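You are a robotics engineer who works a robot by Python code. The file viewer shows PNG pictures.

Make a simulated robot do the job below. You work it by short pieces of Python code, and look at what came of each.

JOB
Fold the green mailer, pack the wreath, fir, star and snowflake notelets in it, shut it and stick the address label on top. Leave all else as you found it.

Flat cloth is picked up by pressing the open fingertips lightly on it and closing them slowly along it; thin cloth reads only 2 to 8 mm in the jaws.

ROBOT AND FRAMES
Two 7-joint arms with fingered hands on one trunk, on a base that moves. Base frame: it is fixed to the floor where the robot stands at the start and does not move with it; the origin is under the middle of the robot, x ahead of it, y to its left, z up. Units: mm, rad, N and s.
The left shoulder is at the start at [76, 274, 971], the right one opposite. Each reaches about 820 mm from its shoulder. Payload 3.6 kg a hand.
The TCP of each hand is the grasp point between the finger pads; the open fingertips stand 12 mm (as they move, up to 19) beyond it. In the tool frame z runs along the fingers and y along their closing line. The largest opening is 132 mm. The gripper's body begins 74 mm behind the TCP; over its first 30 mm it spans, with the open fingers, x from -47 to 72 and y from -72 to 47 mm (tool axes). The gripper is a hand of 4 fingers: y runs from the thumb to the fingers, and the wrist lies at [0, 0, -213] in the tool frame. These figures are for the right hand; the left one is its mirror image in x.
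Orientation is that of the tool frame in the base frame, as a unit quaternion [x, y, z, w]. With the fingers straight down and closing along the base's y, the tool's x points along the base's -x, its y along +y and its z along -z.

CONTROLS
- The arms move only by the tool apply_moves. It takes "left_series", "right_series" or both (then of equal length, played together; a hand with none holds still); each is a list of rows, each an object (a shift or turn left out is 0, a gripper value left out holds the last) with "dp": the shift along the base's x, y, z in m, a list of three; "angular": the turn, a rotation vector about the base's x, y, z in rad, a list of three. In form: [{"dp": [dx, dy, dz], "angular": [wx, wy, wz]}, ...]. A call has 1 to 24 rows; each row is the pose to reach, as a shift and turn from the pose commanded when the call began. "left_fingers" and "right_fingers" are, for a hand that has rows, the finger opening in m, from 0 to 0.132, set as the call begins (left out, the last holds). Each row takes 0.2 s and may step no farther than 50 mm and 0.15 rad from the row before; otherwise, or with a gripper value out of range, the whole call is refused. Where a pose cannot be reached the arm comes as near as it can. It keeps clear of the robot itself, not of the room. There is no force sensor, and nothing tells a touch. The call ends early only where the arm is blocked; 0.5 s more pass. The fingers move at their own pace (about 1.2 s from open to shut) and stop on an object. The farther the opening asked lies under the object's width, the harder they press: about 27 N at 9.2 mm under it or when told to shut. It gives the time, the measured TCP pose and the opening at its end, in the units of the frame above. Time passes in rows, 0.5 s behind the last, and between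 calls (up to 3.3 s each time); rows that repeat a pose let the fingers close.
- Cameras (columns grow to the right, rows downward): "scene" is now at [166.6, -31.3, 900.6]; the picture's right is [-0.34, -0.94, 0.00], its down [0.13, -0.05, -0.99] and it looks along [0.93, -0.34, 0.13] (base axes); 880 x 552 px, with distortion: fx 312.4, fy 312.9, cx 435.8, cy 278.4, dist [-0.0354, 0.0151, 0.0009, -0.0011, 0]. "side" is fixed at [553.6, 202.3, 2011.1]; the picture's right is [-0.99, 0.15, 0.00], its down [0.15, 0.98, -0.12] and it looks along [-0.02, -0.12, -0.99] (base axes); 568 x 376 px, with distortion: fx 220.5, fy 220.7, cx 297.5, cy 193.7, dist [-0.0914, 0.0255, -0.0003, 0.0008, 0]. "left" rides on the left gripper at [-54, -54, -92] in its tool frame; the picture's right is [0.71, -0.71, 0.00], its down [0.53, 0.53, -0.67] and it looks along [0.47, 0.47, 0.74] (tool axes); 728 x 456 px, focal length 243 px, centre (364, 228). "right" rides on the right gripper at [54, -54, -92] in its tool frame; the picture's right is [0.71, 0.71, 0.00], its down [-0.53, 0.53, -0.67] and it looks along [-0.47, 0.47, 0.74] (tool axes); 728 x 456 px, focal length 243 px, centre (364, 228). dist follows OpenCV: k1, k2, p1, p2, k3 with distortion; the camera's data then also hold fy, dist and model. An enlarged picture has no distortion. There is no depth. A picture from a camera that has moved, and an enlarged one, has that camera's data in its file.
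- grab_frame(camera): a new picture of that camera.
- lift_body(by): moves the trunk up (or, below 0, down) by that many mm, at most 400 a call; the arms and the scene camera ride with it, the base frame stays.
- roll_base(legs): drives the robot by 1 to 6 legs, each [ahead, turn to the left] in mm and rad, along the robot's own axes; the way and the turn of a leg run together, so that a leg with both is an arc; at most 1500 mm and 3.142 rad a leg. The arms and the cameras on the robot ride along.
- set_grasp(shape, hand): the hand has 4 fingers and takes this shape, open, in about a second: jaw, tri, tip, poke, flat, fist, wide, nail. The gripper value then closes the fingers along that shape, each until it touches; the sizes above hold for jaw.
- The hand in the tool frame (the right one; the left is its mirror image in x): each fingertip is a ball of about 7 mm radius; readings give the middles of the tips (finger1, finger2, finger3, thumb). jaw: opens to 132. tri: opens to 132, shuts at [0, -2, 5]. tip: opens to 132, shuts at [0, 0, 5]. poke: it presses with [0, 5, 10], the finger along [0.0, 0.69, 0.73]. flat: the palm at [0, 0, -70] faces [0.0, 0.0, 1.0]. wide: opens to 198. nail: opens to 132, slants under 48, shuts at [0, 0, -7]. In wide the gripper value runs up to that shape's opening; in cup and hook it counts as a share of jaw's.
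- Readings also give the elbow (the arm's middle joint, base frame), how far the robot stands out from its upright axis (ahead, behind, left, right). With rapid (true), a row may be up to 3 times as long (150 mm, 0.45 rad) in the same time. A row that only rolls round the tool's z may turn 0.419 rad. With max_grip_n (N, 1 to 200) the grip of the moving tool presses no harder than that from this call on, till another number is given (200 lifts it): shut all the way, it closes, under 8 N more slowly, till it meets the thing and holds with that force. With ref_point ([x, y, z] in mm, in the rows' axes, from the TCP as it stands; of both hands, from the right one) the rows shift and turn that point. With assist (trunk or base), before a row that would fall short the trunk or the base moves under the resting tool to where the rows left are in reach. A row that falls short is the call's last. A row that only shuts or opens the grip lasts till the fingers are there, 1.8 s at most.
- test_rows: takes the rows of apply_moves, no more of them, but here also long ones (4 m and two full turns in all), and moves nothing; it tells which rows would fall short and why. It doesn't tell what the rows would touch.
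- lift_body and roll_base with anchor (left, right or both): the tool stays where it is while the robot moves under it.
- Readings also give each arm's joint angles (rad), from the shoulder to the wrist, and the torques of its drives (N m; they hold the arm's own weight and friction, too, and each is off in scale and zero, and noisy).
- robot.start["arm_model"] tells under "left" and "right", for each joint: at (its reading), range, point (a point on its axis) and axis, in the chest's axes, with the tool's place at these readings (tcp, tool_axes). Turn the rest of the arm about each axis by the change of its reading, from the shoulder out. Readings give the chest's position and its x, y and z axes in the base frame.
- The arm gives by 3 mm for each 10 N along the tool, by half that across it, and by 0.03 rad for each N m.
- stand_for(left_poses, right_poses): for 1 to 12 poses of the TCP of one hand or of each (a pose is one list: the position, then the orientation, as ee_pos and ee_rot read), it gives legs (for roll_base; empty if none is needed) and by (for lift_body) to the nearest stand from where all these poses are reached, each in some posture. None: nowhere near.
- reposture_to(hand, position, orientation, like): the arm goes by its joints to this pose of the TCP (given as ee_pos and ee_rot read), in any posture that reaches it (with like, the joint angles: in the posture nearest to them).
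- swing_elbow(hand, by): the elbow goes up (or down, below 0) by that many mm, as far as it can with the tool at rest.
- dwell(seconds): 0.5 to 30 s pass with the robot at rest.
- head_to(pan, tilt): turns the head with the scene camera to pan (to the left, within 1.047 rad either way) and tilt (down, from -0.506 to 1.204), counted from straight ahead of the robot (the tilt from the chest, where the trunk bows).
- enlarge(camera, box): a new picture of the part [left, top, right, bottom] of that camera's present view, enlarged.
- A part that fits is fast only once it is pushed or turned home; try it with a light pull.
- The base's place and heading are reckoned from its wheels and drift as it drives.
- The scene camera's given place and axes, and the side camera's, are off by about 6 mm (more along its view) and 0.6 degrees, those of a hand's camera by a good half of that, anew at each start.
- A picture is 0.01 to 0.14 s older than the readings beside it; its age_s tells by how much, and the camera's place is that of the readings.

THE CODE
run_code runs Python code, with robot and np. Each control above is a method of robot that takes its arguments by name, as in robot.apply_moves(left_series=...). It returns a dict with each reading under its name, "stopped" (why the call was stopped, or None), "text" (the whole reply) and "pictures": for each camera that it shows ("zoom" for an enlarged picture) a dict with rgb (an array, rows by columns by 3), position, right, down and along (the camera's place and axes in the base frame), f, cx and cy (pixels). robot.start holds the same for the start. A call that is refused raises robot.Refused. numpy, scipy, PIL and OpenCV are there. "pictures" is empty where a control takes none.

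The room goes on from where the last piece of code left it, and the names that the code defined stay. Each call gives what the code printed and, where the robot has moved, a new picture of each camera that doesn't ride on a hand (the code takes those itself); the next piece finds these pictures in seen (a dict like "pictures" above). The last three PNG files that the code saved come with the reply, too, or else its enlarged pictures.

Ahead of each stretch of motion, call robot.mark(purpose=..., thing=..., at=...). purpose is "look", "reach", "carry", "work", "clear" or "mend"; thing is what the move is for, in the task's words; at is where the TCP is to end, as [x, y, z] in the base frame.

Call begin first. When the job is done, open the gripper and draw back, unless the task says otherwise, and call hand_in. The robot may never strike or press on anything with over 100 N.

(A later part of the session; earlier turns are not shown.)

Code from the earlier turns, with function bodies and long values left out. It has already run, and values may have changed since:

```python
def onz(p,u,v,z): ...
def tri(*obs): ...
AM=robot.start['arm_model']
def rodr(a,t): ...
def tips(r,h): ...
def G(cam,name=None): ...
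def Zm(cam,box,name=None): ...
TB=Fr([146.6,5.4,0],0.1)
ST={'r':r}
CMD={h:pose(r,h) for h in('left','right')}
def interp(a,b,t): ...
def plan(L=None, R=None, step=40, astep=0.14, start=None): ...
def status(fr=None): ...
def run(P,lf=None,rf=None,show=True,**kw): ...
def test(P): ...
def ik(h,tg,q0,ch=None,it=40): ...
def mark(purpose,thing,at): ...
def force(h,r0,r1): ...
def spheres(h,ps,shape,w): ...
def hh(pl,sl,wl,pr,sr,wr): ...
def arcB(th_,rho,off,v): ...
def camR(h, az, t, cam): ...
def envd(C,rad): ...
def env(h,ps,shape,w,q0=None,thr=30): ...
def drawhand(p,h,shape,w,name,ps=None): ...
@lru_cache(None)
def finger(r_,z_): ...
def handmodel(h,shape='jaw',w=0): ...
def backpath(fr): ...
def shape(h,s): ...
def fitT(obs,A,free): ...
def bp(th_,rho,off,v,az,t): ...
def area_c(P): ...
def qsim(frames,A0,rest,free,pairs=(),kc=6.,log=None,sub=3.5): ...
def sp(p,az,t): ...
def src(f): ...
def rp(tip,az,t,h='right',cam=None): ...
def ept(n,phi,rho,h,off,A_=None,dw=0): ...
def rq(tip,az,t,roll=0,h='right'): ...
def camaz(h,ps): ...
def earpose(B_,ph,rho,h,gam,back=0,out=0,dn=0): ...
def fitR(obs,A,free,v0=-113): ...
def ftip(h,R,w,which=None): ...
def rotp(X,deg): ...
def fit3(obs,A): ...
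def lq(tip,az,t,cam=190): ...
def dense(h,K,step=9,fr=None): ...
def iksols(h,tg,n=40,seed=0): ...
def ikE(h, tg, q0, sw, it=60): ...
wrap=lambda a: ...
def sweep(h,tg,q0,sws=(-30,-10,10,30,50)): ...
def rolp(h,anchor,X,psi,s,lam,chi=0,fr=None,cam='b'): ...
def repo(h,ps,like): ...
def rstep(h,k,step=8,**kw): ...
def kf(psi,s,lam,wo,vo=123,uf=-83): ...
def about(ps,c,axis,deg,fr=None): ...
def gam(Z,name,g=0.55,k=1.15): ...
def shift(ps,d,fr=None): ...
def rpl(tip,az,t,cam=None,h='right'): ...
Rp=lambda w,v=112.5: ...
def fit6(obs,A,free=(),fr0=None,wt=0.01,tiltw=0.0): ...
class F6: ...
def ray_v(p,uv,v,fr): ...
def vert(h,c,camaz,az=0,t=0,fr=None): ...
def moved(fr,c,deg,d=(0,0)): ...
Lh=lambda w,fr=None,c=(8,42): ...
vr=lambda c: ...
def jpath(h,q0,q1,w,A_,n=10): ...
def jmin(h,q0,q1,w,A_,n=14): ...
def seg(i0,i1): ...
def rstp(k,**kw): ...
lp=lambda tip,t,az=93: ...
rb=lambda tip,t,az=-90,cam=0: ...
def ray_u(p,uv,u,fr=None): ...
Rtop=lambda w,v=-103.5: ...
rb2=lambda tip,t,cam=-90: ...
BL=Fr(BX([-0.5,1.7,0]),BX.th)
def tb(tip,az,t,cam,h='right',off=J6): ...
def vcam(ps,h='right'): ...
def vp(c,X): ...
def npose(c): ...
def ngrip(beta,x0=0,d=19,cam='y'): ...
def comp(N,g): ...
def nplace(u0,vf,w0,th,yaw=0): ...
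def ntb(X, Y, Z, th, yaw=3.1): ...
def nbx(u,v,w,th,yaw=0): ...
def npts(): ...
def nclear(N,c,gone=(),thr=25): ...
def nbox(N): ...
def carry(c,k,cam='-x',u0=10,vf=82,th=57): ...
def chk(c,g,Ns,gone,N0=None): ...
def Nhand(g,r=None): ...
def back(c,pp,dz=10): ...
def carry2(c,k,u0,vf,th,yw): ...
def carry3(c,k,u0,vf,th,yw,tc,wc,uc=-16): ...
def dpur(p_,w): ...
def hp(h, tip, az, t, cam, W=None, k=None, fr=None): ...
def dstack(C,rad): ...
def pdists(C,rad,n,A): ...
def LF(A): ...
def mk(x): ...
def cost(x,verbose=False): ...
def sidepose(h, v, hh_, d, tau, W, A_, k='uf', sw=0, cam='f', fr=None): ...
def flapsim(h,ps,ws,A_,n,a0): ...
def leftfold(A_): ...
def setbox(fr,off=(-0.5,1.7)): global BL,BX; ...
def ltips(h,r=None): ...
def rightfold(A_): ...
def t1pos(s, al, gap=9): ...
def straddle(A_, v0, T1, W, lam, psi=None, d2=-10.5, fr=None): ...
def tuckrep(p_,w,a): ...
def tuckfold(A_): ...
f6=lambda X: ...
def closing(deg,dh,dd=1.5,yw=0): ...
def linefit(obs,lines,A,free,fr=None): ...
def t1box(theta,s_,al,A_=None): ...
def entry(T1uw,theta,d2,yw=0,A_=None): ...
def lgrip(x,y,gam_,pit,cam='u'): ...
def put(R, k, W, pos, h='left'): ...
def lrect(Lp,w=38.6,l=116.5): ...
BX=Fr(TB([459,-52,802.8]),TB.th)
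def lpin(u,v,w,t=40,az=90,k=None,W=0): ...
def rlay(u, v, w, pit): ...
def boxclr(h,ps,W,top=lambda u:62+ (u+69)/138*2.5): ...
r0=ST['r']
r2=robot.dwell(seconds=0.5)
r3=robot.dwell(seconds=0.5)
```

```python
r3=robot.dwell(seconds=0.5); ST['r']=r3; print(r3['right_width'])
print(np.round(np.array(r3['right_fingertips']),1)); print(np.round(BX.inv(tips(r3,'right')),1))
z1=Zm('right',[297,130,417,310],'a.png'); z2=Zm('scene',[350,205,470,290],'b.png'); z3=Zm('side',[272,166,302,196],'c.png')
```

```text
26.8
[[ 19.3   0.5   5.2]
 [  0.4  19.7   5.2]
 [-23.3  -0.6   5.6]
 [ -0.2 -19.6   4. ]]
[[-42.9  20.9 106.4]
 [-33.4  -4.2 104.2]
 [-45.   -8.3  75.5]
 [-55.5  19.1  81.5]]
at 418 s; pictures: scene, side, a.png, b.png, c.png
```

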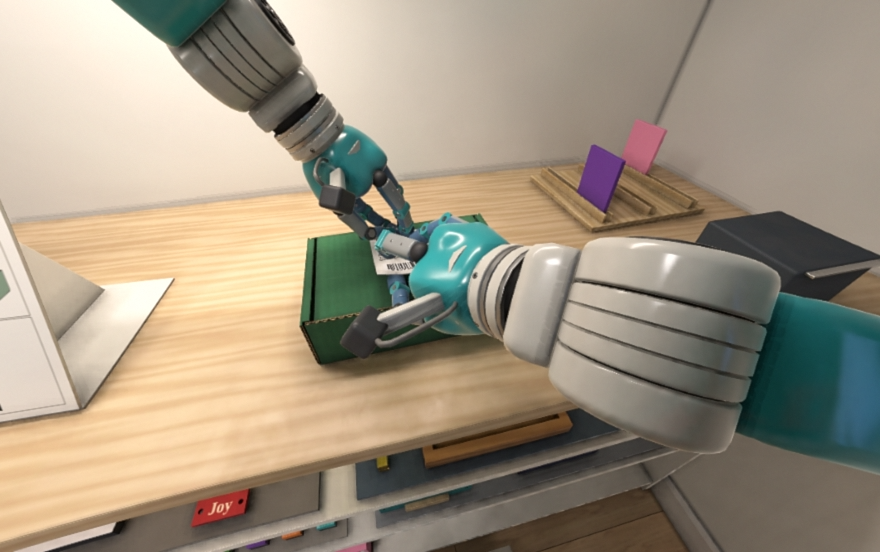

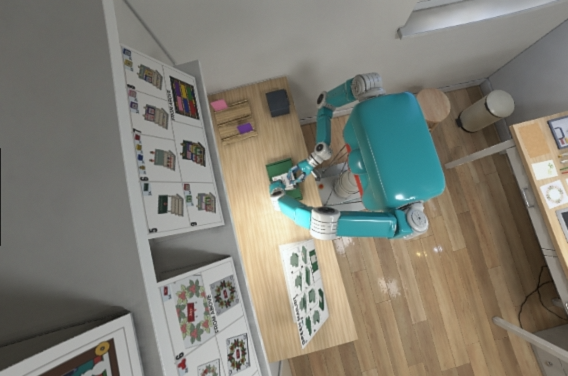

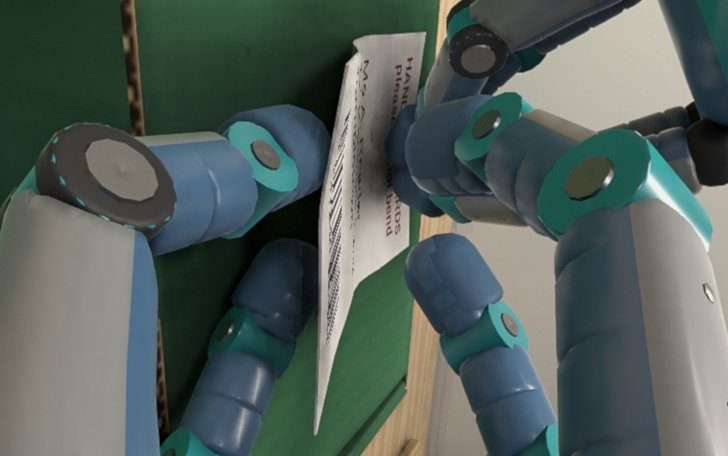

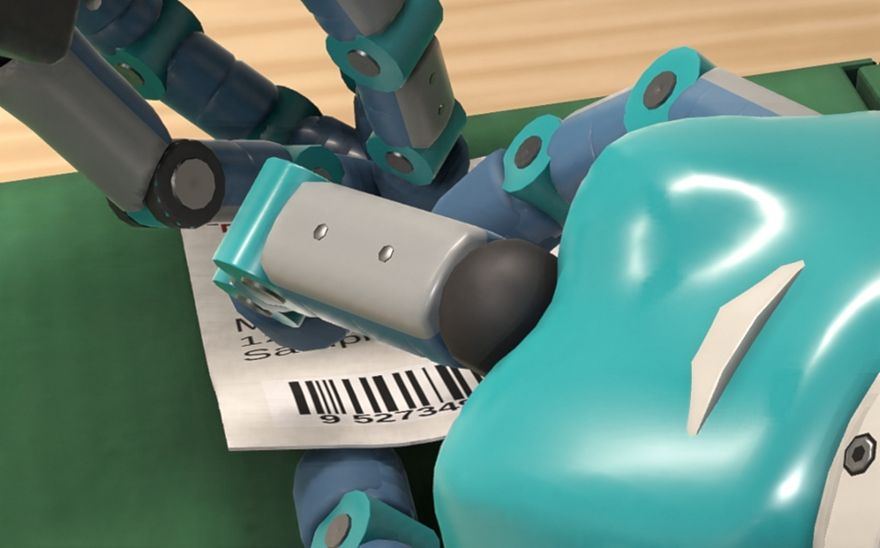

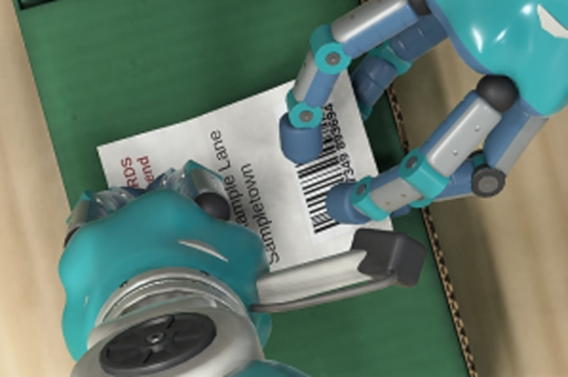

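```python
c0=CMD['right']
P1={'right':[shift(c0,d) for d in ([-3,-0.7,1.5],[-8,-2,3],[-14,-4,4],[-21,-6,5],[-30,-9,6.5],[-38,-13,9])]}
print([boxclr('right',p_,30)[0] for p_ in P1['right']]); env('right',P1['right'],'jaw',26)
r0=ST['r']
mark('clear','address label',P1['right'][-1][0])
r1=run(P1)
print('F left',np.round(force('left',r0,r1),1),'right',np.round(force('right',r0,r1),1))
print(np.round(np.array(r1['right_fingertips']),1)); print(np.round(BX.inv(tips(r1,'right')),1))
z1=Zm('right',[257,90,457,330],'a.png'); z2=Zm('scene',[340,200,490,310],'b.png'); cs=Zm('side',[250,150,330,215],'c.png')
```

```text
[np.float64(5.3), np.float64(6.9), np.float64(8.0), np.float64(9.9), np.float64(14.4), np.float64(20.8)]
right ik err 0.1 joint margins [1.34, 0.87, 1.5, 0.24, 0.14, 0.9, 1.7] {}
L tcp [35.5  3.7 78.6] err [ 0.  -0.1  4.3] aerr 0.011 w 0.0 q [1.87, 0.15, -2.43, 1.26, 0.38, 0.4, 2.33] elb [ 344.7  191.4 1282.7]
   tau [8.94, 5.51, -0.96, -4.12, -0.31, -0.25, 0.19]
R tcp [-86.7  -9.6 104.5] err [ 0.1 -0.9  0.4] aerr 0.003 w 27.1 q [0.18, 0.51, -1.06, 2.28, 2.66, 1.1, -1.32] elb [  97.1 -411.8  934.2]
   tau [5.99, 0.2, 2.33, 3.73, -0.62, -0.2, -0.08]
t 420.0 chest [150.9, 5.3, 1211.4] stopped None
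F left [-0.3 -0.   0.5] right [ 2.5  0.4 -0.5]
[[ 19.3   0.5   5.2]
 [  0.4  19.7   5.2]
 [-19.8   0.2   4.8]
 [ -0.2 -19.6   4. ]]
[[-81.2   5.5 116.4]
 [-71.7 -19.6 114.1]
 [-83.4 -22.   88.6]
 [-93.9   3.7  91.4]]
at 420 s; pictures: scene, side, a.png, b.png, c.png
```

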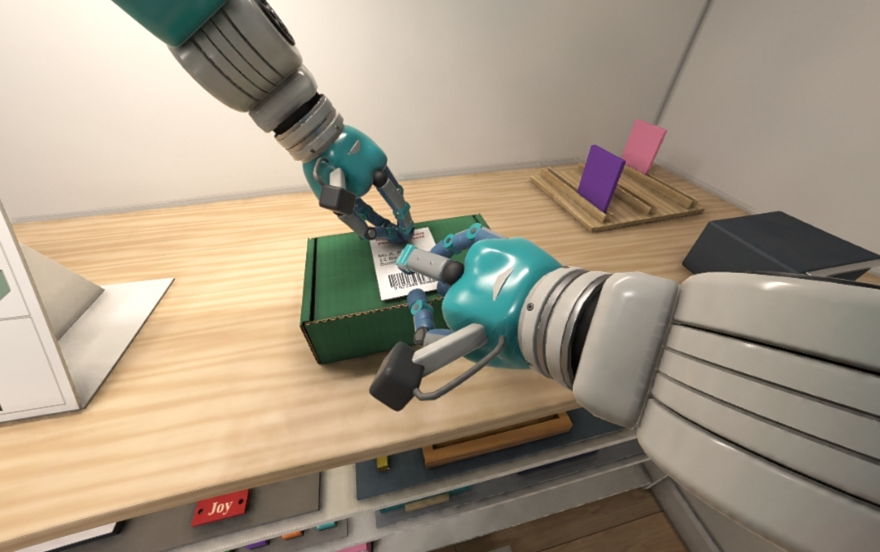

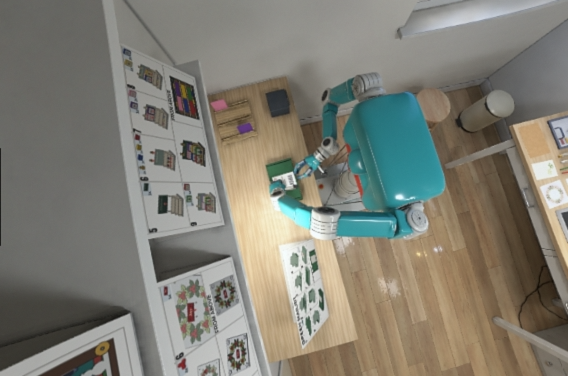

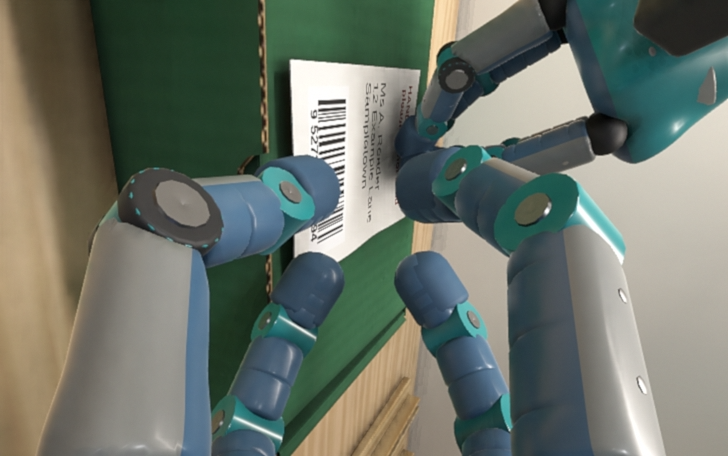

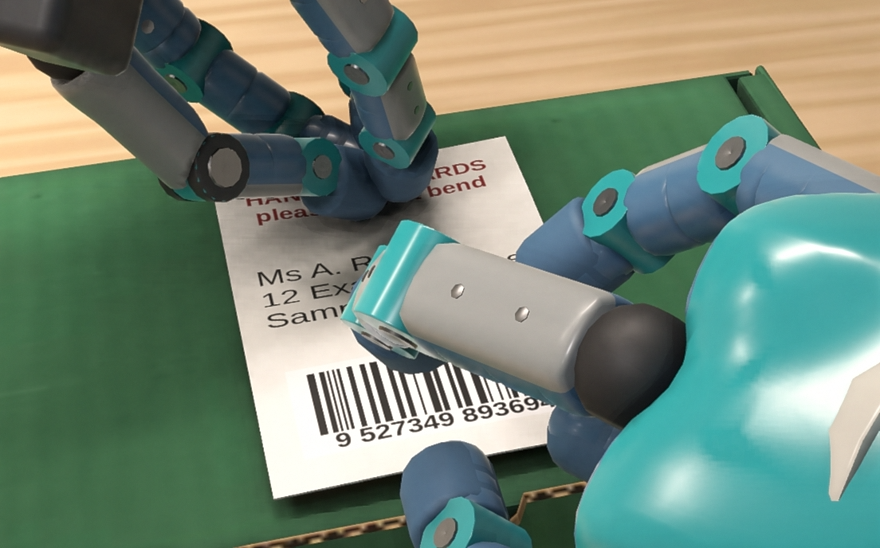

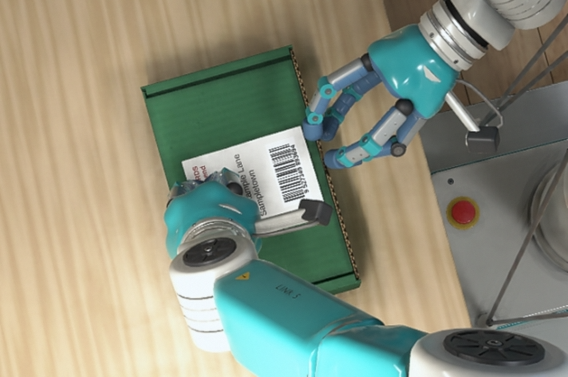

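```python
for nm,(u,v,w) in dict(backR=(140.5,88,64),frontR=(291.5,45.5,63),frontL=(361,286.5,63)).items():
    print(nm,np.round(BX.inv(onz(cs,u,v,BX([0,0,w])[2])),1))
X,e=tri((z1,290,60),(z2,273,498)); print('nearL',np.round(BX.inv(X),1),e)
X,e=tri((cs,181.5,159),(z2,506,137)); print('farR',np.round(BX.inv(X),1),e)
for w in (63,68): print('nearR',w,np.round(BX.inv(onz(cs,301.5,125,BX([0,0,w])[2])),1))
print('farL',np.round(BX.inv(onz(z1,419,70,BX([0,0,64.5])[2])),1))
z3=Zm('side',[268,160,308,200],'c.png'); z4=Zm('right',[307,110,427,190],'a.png'); cl=G('left','b.png')
```

```text
backR [  69.3 -114.    64. ]
frontR [ -75.4 -115.7   63. ]
frontL [-76.8 117.   63. ]
nearL [-47.7  35.8  49.4] [0.4, 0.4]
farR [ 49.7 -37.9  67.1] [1.1, 1.1]
nearR 63 [-64.4 -41.   63. ]
nearR 68 [-64.2 -39.9  68. ]
farL [42.5 37.4 64.5]
at 420 s; pictures: c.png, a.png, b.png
```

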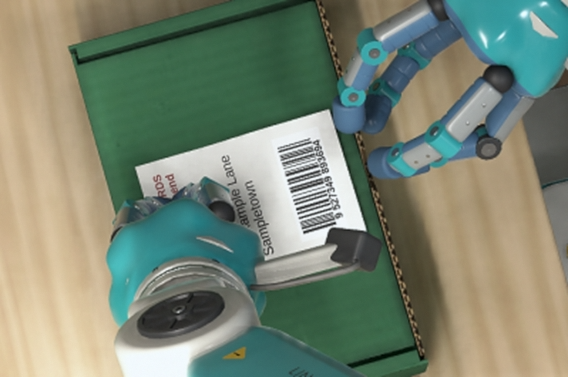

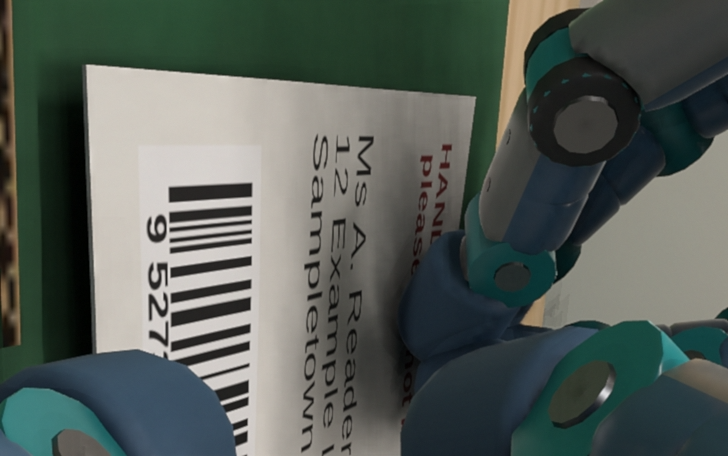

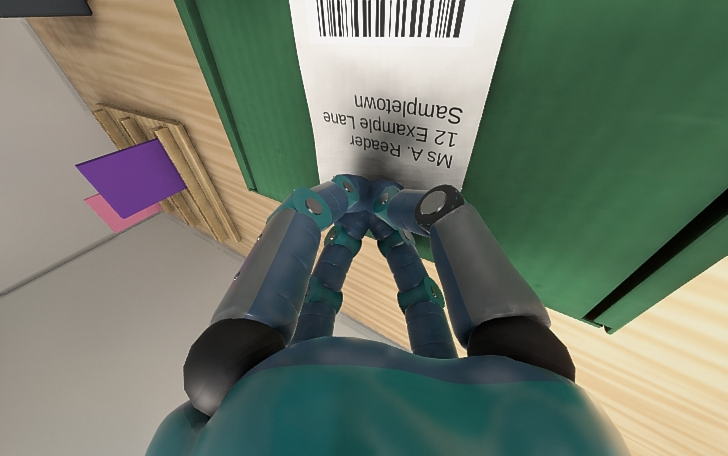

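```python
def dab(u,v,w,t=0): return hp('left',[u,v,w],90,t,[-1,0,0],18)
DB=[(34,20.5),(34,-22),(-7,-22.5),(-7,20),(-48,20),(-48,-23)]
def wc(u): return 73.3-(40-u)*0.022
C,rad=spheres('left',dab(34,20.5,73),'jaw',18); print(np.round(BX.inv(C[[11,23,35,47]]),1))
ps=[lpin(36,2,86,28),lpin(35,10,90,20),lpin(35,16,90,12),lpin(34,20,90,5)]+[dab(u,v,w) for u,v in DB for w in (85,wc(u)-7)]
env('left',ps,'jaw',18,thr=100)
c0=CMD['right']
for d,yaw,pit in (([20,-190,60],0,0),([30,-200,70],-10,-10),([10,-170,50],-10,-10),([40,-210,80],0,-10),([0,-160,50],-20,-10)):
    Rn=rodr(np.array([0,0,1.]),np.radians(yaw))@rodr(BX.R@[0,1,0],np.radians(pit))@c0[1]
    e=(shift(c0,d)[0],Rn); Pp=plan(R=[(shift(c0,[-5,-35,18])[0],interp(c0,e,0.2)[1]),e],step=45)
    print(d,yaw,pit,len(Pp['right']),[float(boxclr('right',p_,min(110,26+22*(i+2)))[0]) for i,p_ in enumerate(Pp['right'])]); env('right',Pp['right'],'jaw',110,thr=90)
```

```text
[[22.5 10.7 73. ]
 [44.5 10.7 73. ]
 [44.5 32.7 73. ]
 [22.5 32.7 73. ]]
left ik err 101.2 joint margins [0.98, 0.04, 0.0, 0.0, 2.48, 0.65, 0.01] {'table': '60@13 f111'}
[20, -190, 60] 0 0 5 [27.2, 27.0, 50.8, 55.9, 75.5]
right ik err 0.1 joint margins [1.3, 1.03, 1.5, 0.01, 0.03, 0.91, 1.69] {'wallR': '39@4 arm3', 'table': '72@0 f311'}
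[30, -200, 70] -10 -10 5 [27.3, 29.0, 44.7, 52.9, 79.7]
right ik err 0.0 joint margins [1.12, 1.0, 1.54, 0.04, 0.19, 0.9, 1.7] {'wallR': '72@4 arm3', 'table': '72@0 f311'}
[10, -170, 50] -10 -10 5 [27.3, 25.8, 42.6, 44.0, 51.4]
right ik err 0.0 joint margins [1.1, 1.0, 1.54, 0.05, 0.22, 0.9, 1.7] {'table': '72@0 f311'}
[40, -210, 80] 0 -10 6 [26.7, 27.0, 46.3, 52.4, 67.7, 95.6]
right ik err 0.1 joint margins [1.11, 1.03, 1.54, 0.06, 0.08, 0.94, 1.7] {'wallR': '48@5 arm3', 'table': '72@0 f311'}
[0, -160, 50] -20 -10 4 [27.9, 31.6, 43.9, 49.1]
right ik err 0.0 joint margins [1.1, 0.97, 1.54, 0.03, 0.25, 0.86, 1.7] {'table': '72@0 f311'}
at 420 s; pictures: none, as the robot has not moved
```

```python
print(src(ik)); print(AM['left']['range'])
q0=np.array(ST['r']['left_joint angles'])
for t in (20,12,6,0):
    for u,v in DB[:1]+DB[-1:]:
        q=q0.copy()
        for tt in np.linspace(30,t,8): q,e,pts=ik('left',hp('left',[u,v,72],90,tt,[-1,0,0],18),q)
        print(t,u,v,round(e,1),np.round(q,2),np.round(TB.inv(pts[3])))
for u,v in DB[:1]+DB[-1:]:
    test(plan(L=[dab(u,v,72)],step=45))
```

```text
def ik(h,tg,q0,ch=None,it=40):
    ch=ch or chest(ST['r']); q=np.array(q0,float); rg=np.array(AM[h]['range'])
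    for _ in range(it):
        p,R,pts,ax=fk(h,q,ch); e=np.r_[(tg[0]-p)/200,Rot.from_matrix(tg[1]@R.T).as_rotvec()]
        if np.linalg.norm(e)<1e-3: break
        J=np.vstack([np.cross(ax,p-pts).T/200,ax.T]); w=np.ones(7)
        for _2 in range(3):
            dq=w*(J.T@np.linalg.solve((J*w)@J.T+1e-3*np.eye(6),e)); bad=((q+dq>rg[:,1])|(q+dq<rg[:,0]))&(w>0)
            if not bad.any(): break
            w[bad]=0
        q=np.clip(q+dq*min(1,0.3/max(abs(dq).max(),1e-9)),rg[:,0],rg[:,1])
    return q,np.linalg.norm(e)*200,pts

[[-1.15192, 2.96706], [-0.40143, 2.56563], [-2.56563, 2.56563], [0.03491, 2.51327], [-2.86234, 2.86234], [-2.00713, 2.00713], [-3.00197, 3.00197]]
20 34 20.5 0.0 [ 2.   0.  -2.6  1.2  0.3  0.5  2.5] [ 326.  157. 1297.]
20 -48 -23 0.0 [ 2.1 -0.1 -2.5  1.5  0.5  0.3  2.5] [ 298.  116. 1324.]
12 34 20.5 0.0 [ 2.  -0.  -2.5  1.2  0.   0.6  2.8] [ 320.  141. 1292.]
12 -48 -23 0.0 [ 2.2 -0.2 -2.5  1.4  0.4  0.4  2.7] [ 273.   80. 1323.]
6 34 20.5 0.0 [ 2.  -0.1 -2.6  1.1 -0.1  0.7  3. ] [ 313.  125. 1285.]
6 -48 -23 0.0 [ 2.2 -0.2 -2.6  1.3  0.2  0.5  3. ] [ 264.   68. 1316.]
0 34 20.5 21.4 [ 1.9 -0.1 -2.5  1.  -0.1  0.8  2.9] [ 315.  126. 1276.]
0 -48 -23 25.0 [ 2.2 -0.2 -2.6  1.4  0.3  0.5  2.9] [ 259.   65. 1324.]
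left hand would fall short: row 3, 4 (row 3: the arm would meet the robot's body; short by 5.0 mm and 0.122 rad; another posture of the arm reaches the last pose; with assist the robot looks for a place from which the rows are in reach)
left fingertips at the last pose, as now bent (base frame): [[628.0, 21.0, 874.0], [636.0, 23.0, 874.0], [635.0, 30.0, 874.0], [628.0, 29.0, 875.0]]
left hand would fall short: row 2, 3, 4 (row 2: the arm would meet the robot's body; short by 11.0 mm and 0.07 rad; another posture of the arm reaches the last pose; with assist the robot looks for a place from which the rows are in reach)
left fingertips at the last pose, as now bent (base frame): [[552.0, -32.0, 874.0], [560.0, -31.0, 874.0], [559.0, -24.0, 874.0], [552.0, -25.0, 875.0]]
at 420 s; pictures: scene, side
```

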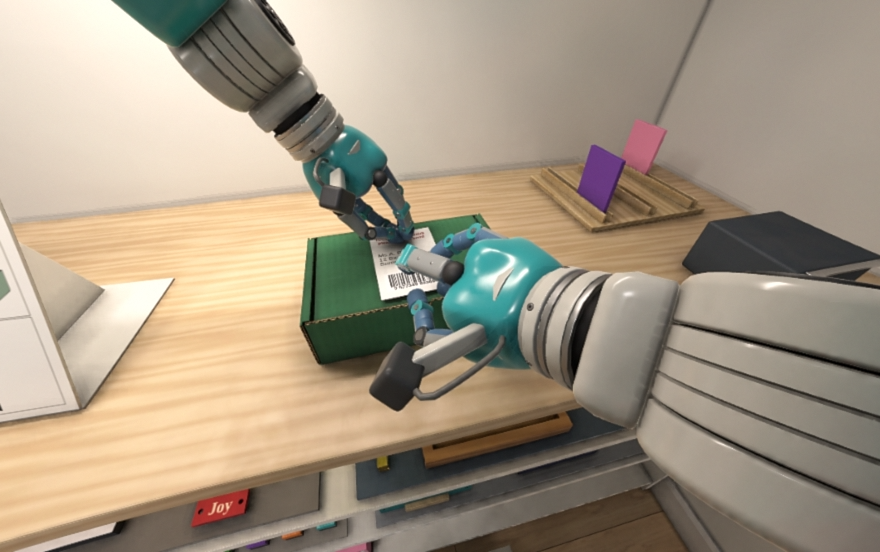

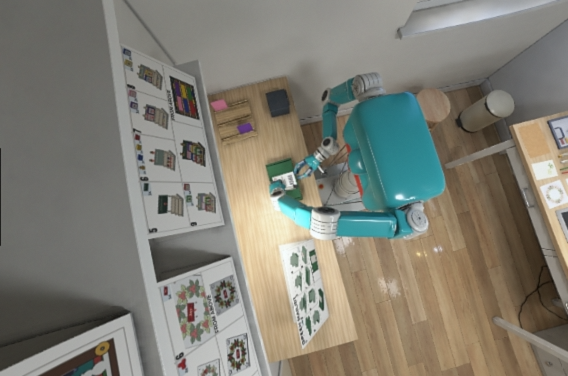

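```python
for ca in (90,135,225,270):
    cam=[np.cos(np.radians(ca)),np.sin(np.radians(ca)),0]
    d_=lambda u,v,w: hp('left',[u,v,w],90,0,cam,18)
    Pp=plan(L=[lpin(36,2,86,28),d_(34,20,88),d_(34,-22,70),d_(-48,-22,70),d_(-48,20,70)],step=45)
    print('cam',ca,len(Pp['left'])); q=env('left',Pp['left'],'jaw',18); print(np.round(q,2)); test(Pp)
```

```text
cam 90 18
left ik err 0.1 joint margins [0.81, 0.17, 0.02, 0.7, 2.48, 1.06, 0.62] {}
[ 2.2 -0.1 -2.5  1.4 -0.2  0.5  1.6]
left hand would fall short: row 15 (row 15: the arm would meet the robot's body; short by 23.0 mm and 0.0 rad; another posture of the arm reaches the last pose; with assist the robot looks for a place from which the rows are in reach)
left fingertips at the last pose, as now bent (base frame): [[546.0, 19.0, 872.0], [548.0, 11.0, 872.0], [555.0, 12.0, 872.0], [554.0, 19.0, 873.0]]
cam 135 13
left ik err 0.1 joint margins [0.8, 0.17, 0.0, 0.7, 2.48, 1.07, 0.55] {}
[ 2.2 -0.1 -2.5  1.4 -0.2  0.5  2.4]
left hand would fall short: row 9 (row 9: the arm would meet the robot's body; short by 21.0 mm and 0.0 rad; another posture of the arm reaches the last pose; with assist the robot looks for a place from which the rows are in reach)
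left fingertips at the last pose, as now bent (base frame): [[545.0, 14.0, 872.0], [551.0, 10.0, 872.0], [556.0, 16.0, 872.0], [550.0, 20.0, 873.0]]
cam 225 13
left ik err 97.1 joint margins [0.81, 0.44, 0.03, 0.78, 2.01, 1.57, 0.2] {}
[ 2.2  0.1 -2.5  1.7  0.8  0.1  2.8]
left hand would fall short: row 4, 5, 6, 7, 8, 9, 10, 11, 12, 13 (row 4: the arm would meet the robot's body; short by 2.0 mm and 0.14 rad; another posture of the arm reaches the last pose; with assist the robot looks for a place from which the rows are in reach)
left fingertips at the last pose, as now bent (base frame): [[551.0, 9.0, 872.0], [556.0, 16.0, 872.0], [550.0, 20.0, 872.0], [546.0, 14.0, 873.0]]
cam 270 18
left ik err 89.2 joint margins [0.82, 0.42, 0.01, 0.84, 0.8, 1.22, 0.0] {}
[ 1.9  0.1 -2.1  1.4  2.1 -0.8  2.2]
left hand would fall short: row 4, 5, 6, 7, 8, 9, 10, 11, 12, 13, 14, 15, 16, 17, 18 (row 4: the arm would meet the robot's body; short by 0.0 mm and 0.07 rad; another posture of the arm reaches the last pose; with assist the robot looks for a place from which the rows are in reach)
left fingertips at the last pose, as now bent (base frame): [[555.0, 11.0, 872.0], [554.0, 19.0, 872.0], [547.0, 18.0, 872.0], [548.0, 11.0, 873.0]]
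at 420 s; pictures: scene, side
```

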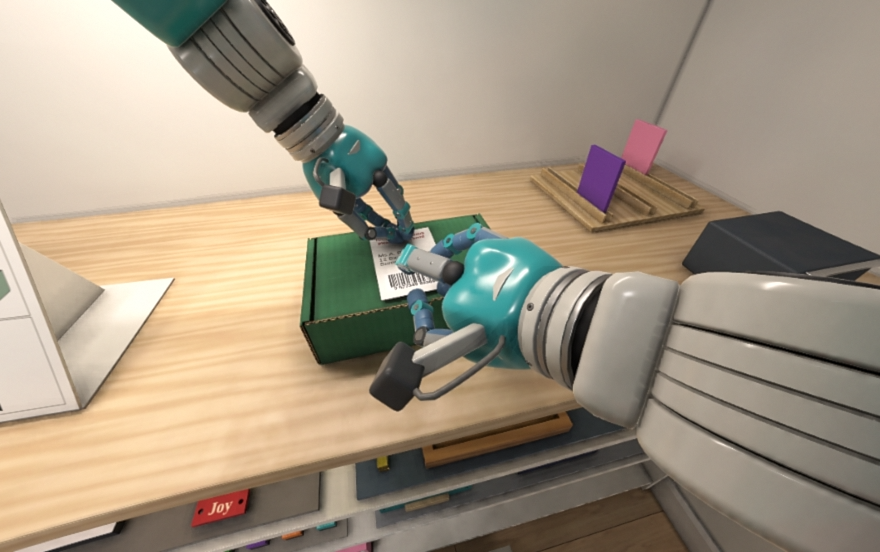

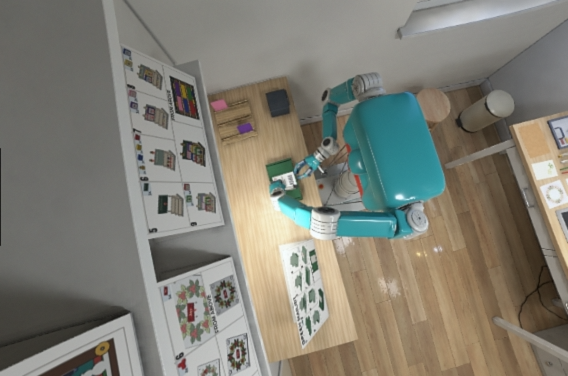

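```python
def dab(u,v,w):   # midpoint of the two lower fingertips at (u,v,w), jaw open 18
    p,R=lpin(0,0,0,30); m=handmodel('left','jaw',18)[[11,23,35,47],:3]@R.T
    low=m[np.argsort(m[:,2])[:2]].mean(0); return BL(np.array([u,v,w],float)-[-0.5,1.2,0])-low,R
C,rad=spheres('left',dab(35,32,73),'jaw',18); print(np.round(BX.inv(C[[11,23,35,47]]),1))
GR=[(35,v) for v in (32,11,-13,-34)]+[(-7,v) for v in (-34.5,-13.5,11,31.5)]+[(-49,v) for v in (31,10,-14,-35)]
ps=[dab(u,v,w) for u,v in GR for w in (80,wc(u)-7)]
env('left',ps,'jaw',18,thr=100); test({'left':[dab(u,v,wc(u)-7) for u,v in GR]})
c0=CMD['right']; Rn=rodr(np.array([0,0,1.]),np.radians(-12))@rodr(BX.R@[0,1,0],np.radians(-10))@c0[1]
e=(shift(c0,[25,-205,75])[0],Rn); PRr=plan(R=[(shift(c0,[-6,-32,22])[0],interp(c0,e,0.2)[1]),e],step=45)['right']
Lr=[shift(CMD['left'],[0,0,9]),dab(35,12,86),dab(35,26,88),dab(35,32,84)]; Lr+= [Lr[-1]]*(len(PRr)-len(Lr))
print([float(boxclr('right',p_,min(100,26+22*(i+2)))[0]) for i,p_ in enumerate(PRr)]); env('right',PRr,'jaw',100,thr=90)
print([hh(a_,'jaw',0,b_,'jaw',min(100,26+22*(i+2))) for i,(a_,b_) in enumerate(zip(Lr,PRr))], hh(CMD['left'],'jaw',0,CMD['right'],'jaw',70), hh(dab(-49,-35,66),'jaw',18,e,'jaw',100))
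PP={'left':Lr,'right':PRr}; test(PP)
```

```text
[[24.  12.9 84. ]
 [46.  12.9 84. ]
 [46.  32.  73. ]
 [24.  32.  73. ]]
left ik err 0.1 joint margins [0.97, 0.41, 0.1, 0.81, 2.4, 1.54, 0.56] {'table': '60@17 f311'}
every row is in reach
left fingertips at the last pose, as now bent (base frame): [[555.0, -55.0, 874.0], [562.0, -53.0, 874.0], [561.0, -47.0, 870.0], [554.0, -48.0, 871.0]]
[31.3, 31.4, 48.9, 54.6, 66.5, 90.7]
right ik err 0.0 joint margins [1.1, 0.98, 1.54, 0.01, 0.2, 0.88, 1.69] {'wallR': '72@5 arm3', 'table': '80@0 f310'}
['cam-f110 50', 'cam-f111 72', 'f14-f111 111', 'f14-f111 143', 'f15-th11 170', 'f15-th11 197'] cam-f110 27 f15-th9 108
every row is in reach
left fingertips at the last pose, as now bent (base frame): [[630.0, 22.0, 894.0], [637.0, 24.0, 894.0], [636.0, 30.0, 890.0], [629.0, 29.0, 891.0]]
right fingertips at the last pose, as now bent (base frame): [[571.0, -205.0, 994.0], [579.0, -231.0, 994.0], [572.0, -232.0, 967.0], [564.0, -205.0, 967.0]]
at 420 s; pictures: scene, side
```

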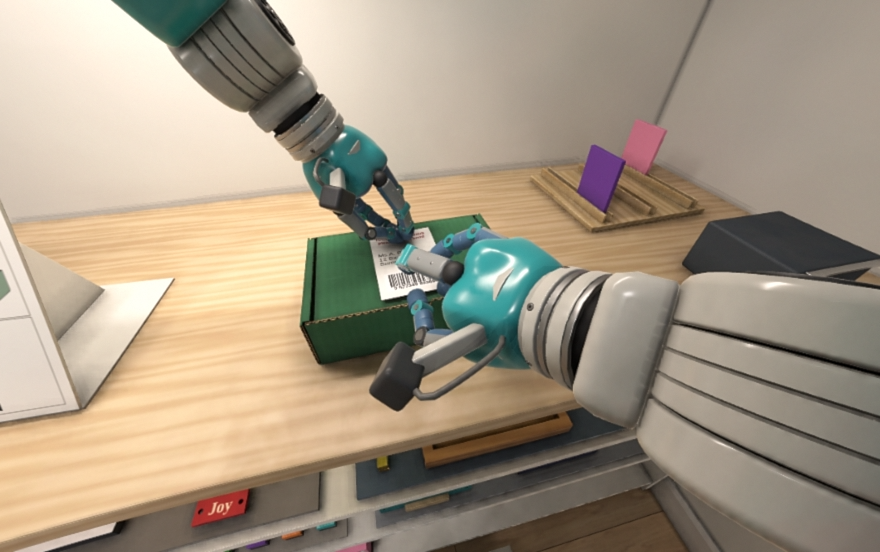

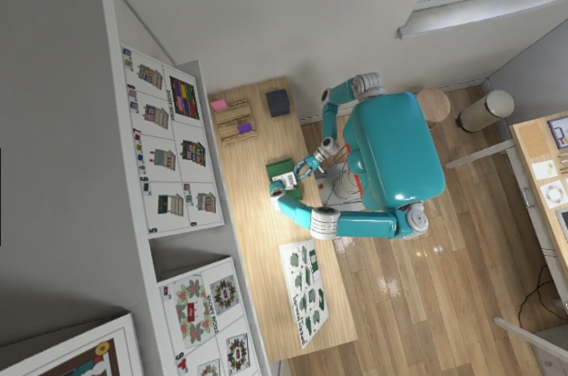

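```python
e=(shift(c0,[25,-190,72])[0],Rn); PRr=plan(R=[(shift(c0,[-4,-32,22])[0],interp(c0,e,0.2)[1]),e],step=45)['right']
Lr=[shift(CMD['left'],[0,0,9]),dab(35,12,86),dab(35,24,88),dab(35,30,87),dab(35,32,85)]; Lr+= [Lr[-1]]*(len(PRr)-len(Lr))
print(len(PRr),len(Lr),boxclr('right',c0,75),hh(dab(-49,-35,66),'jaw',18,e,'jaw',100)); env('right',PRr,'jaw',100,thr=100)
mark('clear','address label',e[0])
r1=run({'left':Lr,'right':PRr},rf=100)
z2=Zm('scene',[340,205,490,315],'b.png'); cs=Zm('side',[250,150,330,215],'c.png'); cr=G('right','a.png')
```

```text
5 5 (np.float64(9.5), 'f311', array([-84., -38.,  71.])) f15-th9 92
right ik err 0.0 joint margins [1.13, 0.98, 1.54, 0.02, 0.21, 0.88, 1.69] {'wallR': '83@4 arm3', 'table': '80@0 f310'}
L tcp [34.5 24.4 96.7] err [-0.5 -0.6  1.7] aerr 0.006 w 0.0 q [1.92, 0.23, -2.43, 1.36, 0.38, 0.39, 2.3] elb [ 342.2  211.4 1304.4]
   tau [12.11, 7.39, 1.44, -4.89, 0.05, -0.03, 0.15]
R tcp [ -62.  -199.1  176.2] err [-0.2 -0.4  0.1] aerr 0.006 w 98.0 q [-0.02, 1.01, -0.68, 2.5, 2.66, 0.94, -1.07] elb [  40.8 -539.6 1028.5]
   tau [4.84, 6.21, 4.01, 3.07, -0.72, 0.02, -0.11]
t 421.5 chest [152.3, 4.3, 1211.4] stopped None
at 421 s; pictures: scene, side, b.png, c.png, a.png
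```

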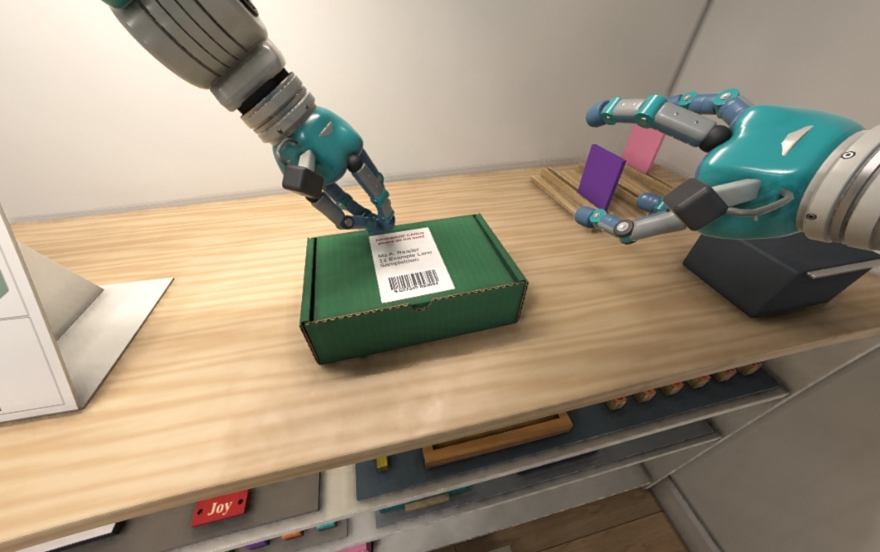

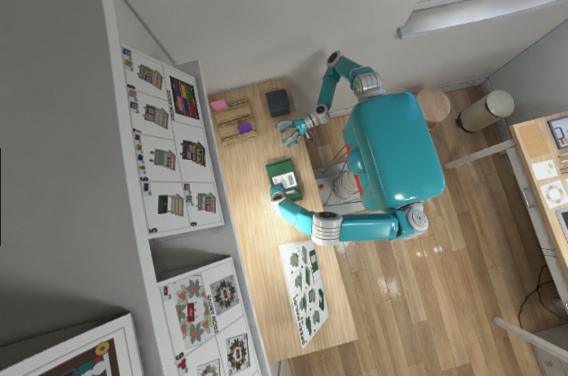

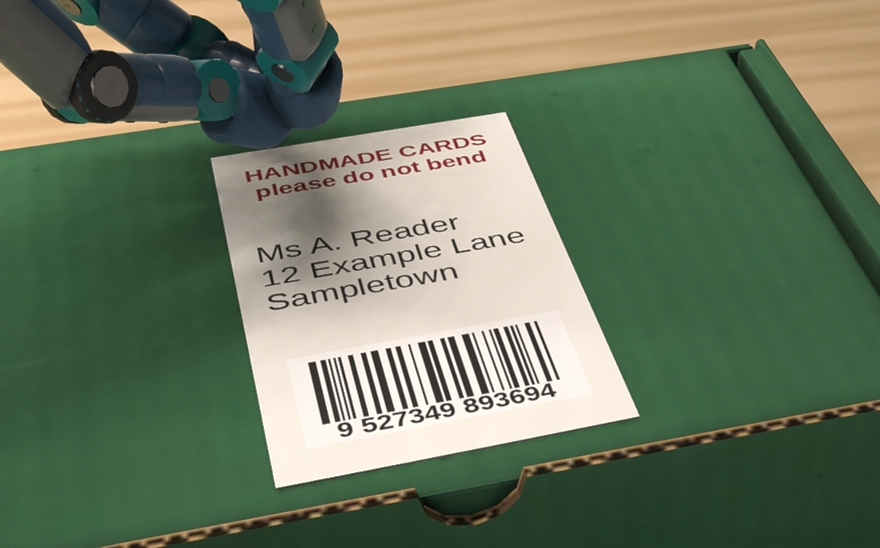

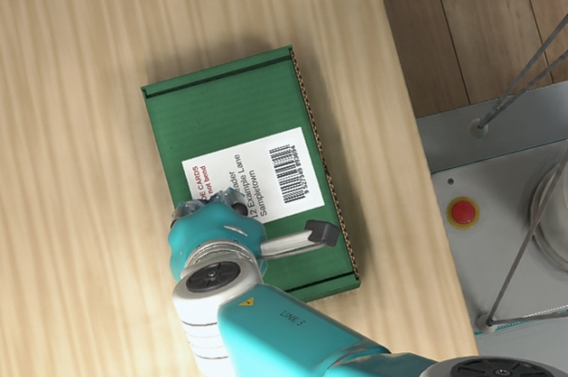

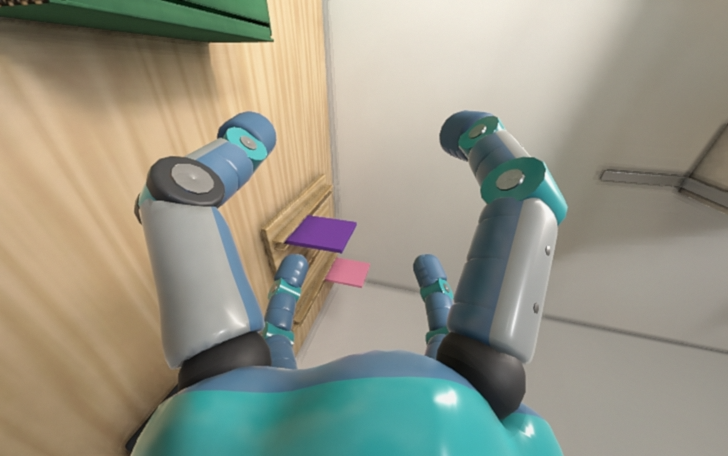

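```python
for nm,obs in dict(farR=[(cs,181.5,159.5),(z2,505.5,112.5)],nearR=[(cs,301,126),(z2,639,416)],nearL=[(cs,324.5,205),(z2,276,488)]).items():
    X,e_=tri(*obs); print(nm,np.round(BX.inv(X),1),e_)
print('farL',np.round(BX.inv(onz(z2,211,157,BX([0,0,64.5])[2])),1))
def dabs(G_,depth=7):
    o=[]
    for i,(u,v) in enumerate(G_):
        if i: 
            u0,v0=G_[i-1]; o.append(dab(u0+0.15*(u-u0),v0+0.15*(v-v0),wc(u0)+6))
        o+=[dab(u,v,wc(u)+6),dab(u,v,wc(u)-depth),dab(u,v,wc(u)-depth)]
    return o
P1={'left':dabs(GR[:6])}
print(len(P1['left']))
r0=ST['r']
mark('work','address label',P1['left'][-1][0])
r1=run(P1,lf=18)
print('F left',np.round(force('left',r0,r1),1)); print(np.round(BX.inv(tips(r1,'left')),1))
z2=Zm('scene',[340,205,490,315],'b.png'); cs=Zm('side',[250,150,330,215],'c.png'); cl=G('left','a.png')
```

```text
farR [ 49.8 -37.7  66.4] [1.0, 1.0]
nearR [-63.7 -39.7  62.9] [0.5, 0.5]
nearL [-64.9  36.   61.8] [0.1, 0.1]
farL [51.  38.7 64.5]
23
L tcp [ -5.3 -20.9  79.8] err [ 1.7 -0.5  4.5] aerr 0.006 w 18.7 q [1.89, 0.17, -2.31, 1.4, 0.13, 0.26, 2.57] elb [ 339.4  188.8 1288.3]
   tau [9.46, 5.39, 0.02, -3.6, -0.2, 0.03, 0.21]
R tcp [ -62.3 -198.7  176.6] err [-0.5  0.   0.5] aerr 0.003 w 98.0 q [-0.02, 1.0, -0.68, 2.5, 2.66, 0.95, -1.07] elb [  39.9 -535.6 1029.8]
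   tau [4.35, 5.87, 3.79, 3.04, -0.69, -0.07, -0.07]
t 427.0 chest [150.1, 4.5, 1211.1] stopped None
F left [-0.1  1.1  7.5]
[[-16.1 -32.8  81.2]
 [  5.3 -31.9  81.1]
 [  4.3 -14.6  71.2]
 [-14.8 -14.2  71.4]]
at 427 s; pictures: scene, side, b.png, c.png, a.png
```

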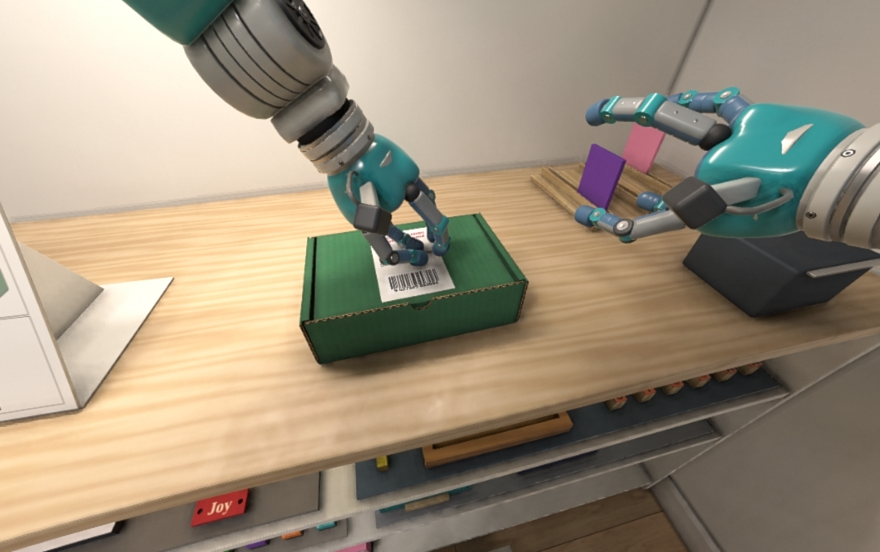

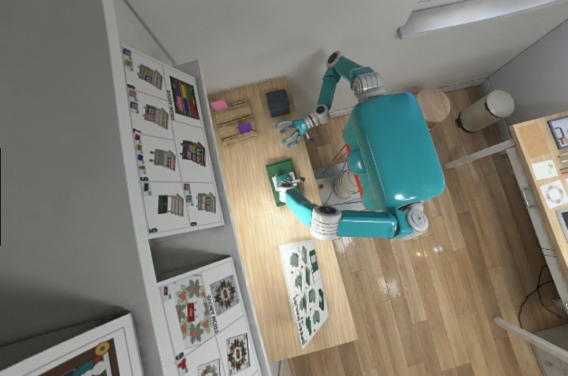

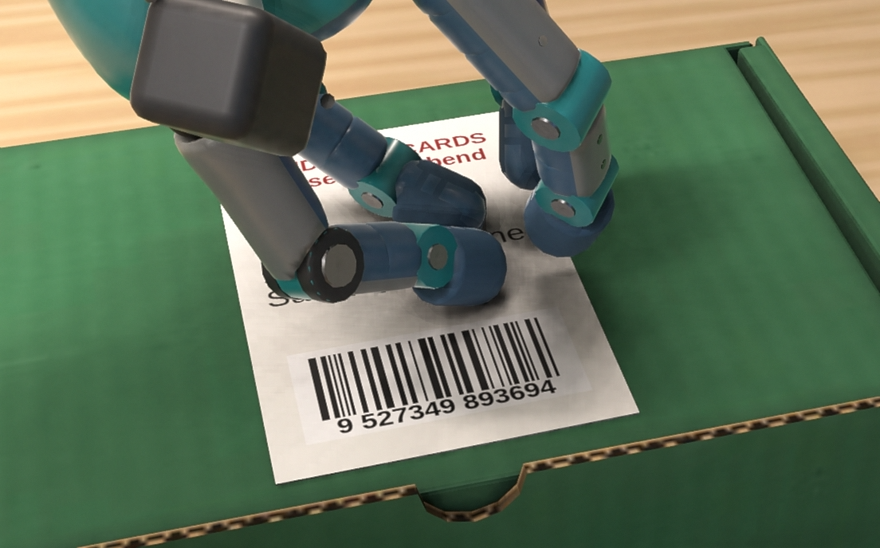

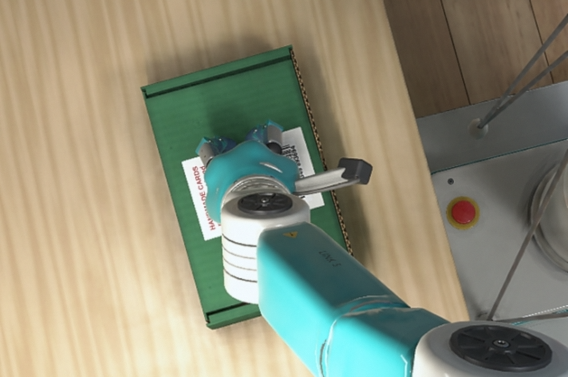

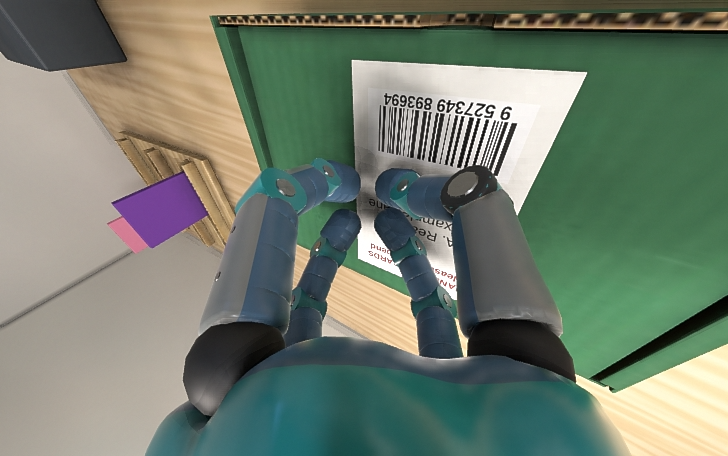

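```python
P1={'left':dabs(GR[5:],depth=7.5)[3:]}
print(len(P1['left']))
r0=ST['r']
mark('work','address label',P1['left'][-1][0])
r1=run(P1)
print('F left rel. to last press',np.round(force('left',r0,r1),1)); print(np.round(BX.inv(tips(r1,'left')),1))
z2=Zm('scene',[340,205,490,315],'b.png'); cs=Zm('side',[250,150,330,215],'c.png'); cl=G('left','a.png')
```

```text
24
L tcp [-49.6 -41.6  78. ] err [-0.6  0.3  4.1] aerr 0.005 w 18.7 q [1.95, 0.11, -2.3, 1.52, 0.23, 0.14, 2.54] elb [ 333.7  170.6 1302.6]
   tau [8.7, 5.32, 0.36, -4.2, -0.09, -0.03, 0.22]
R tcp [ -62.2 -198.6  176.6] err [-0.4  0.1  0.5] aerr 0.003 w 98.0 q [-0.02, 1.0, -0.68, 2.5, 2.66, 0.95, -1.07] elb [  39.9 -535.6 1029.8]
   tau [3.98, 5.78, 3.83, 3.02, -0.69, -0.1, -0.06]
t 432.3 chest [150.2, 4.7, 1211.1] stopped None
F left rel. to last press [-0.7  1.7  1.8]
[[-60.4 -53.6  79.3]
 [-39.  -52.6  79.3]
 [-40.  -35.3  69.4]
 [-59.1 -34.9  69.6]]
at 432 s; pictures: scene, side, b.png, c.png, a.png
```

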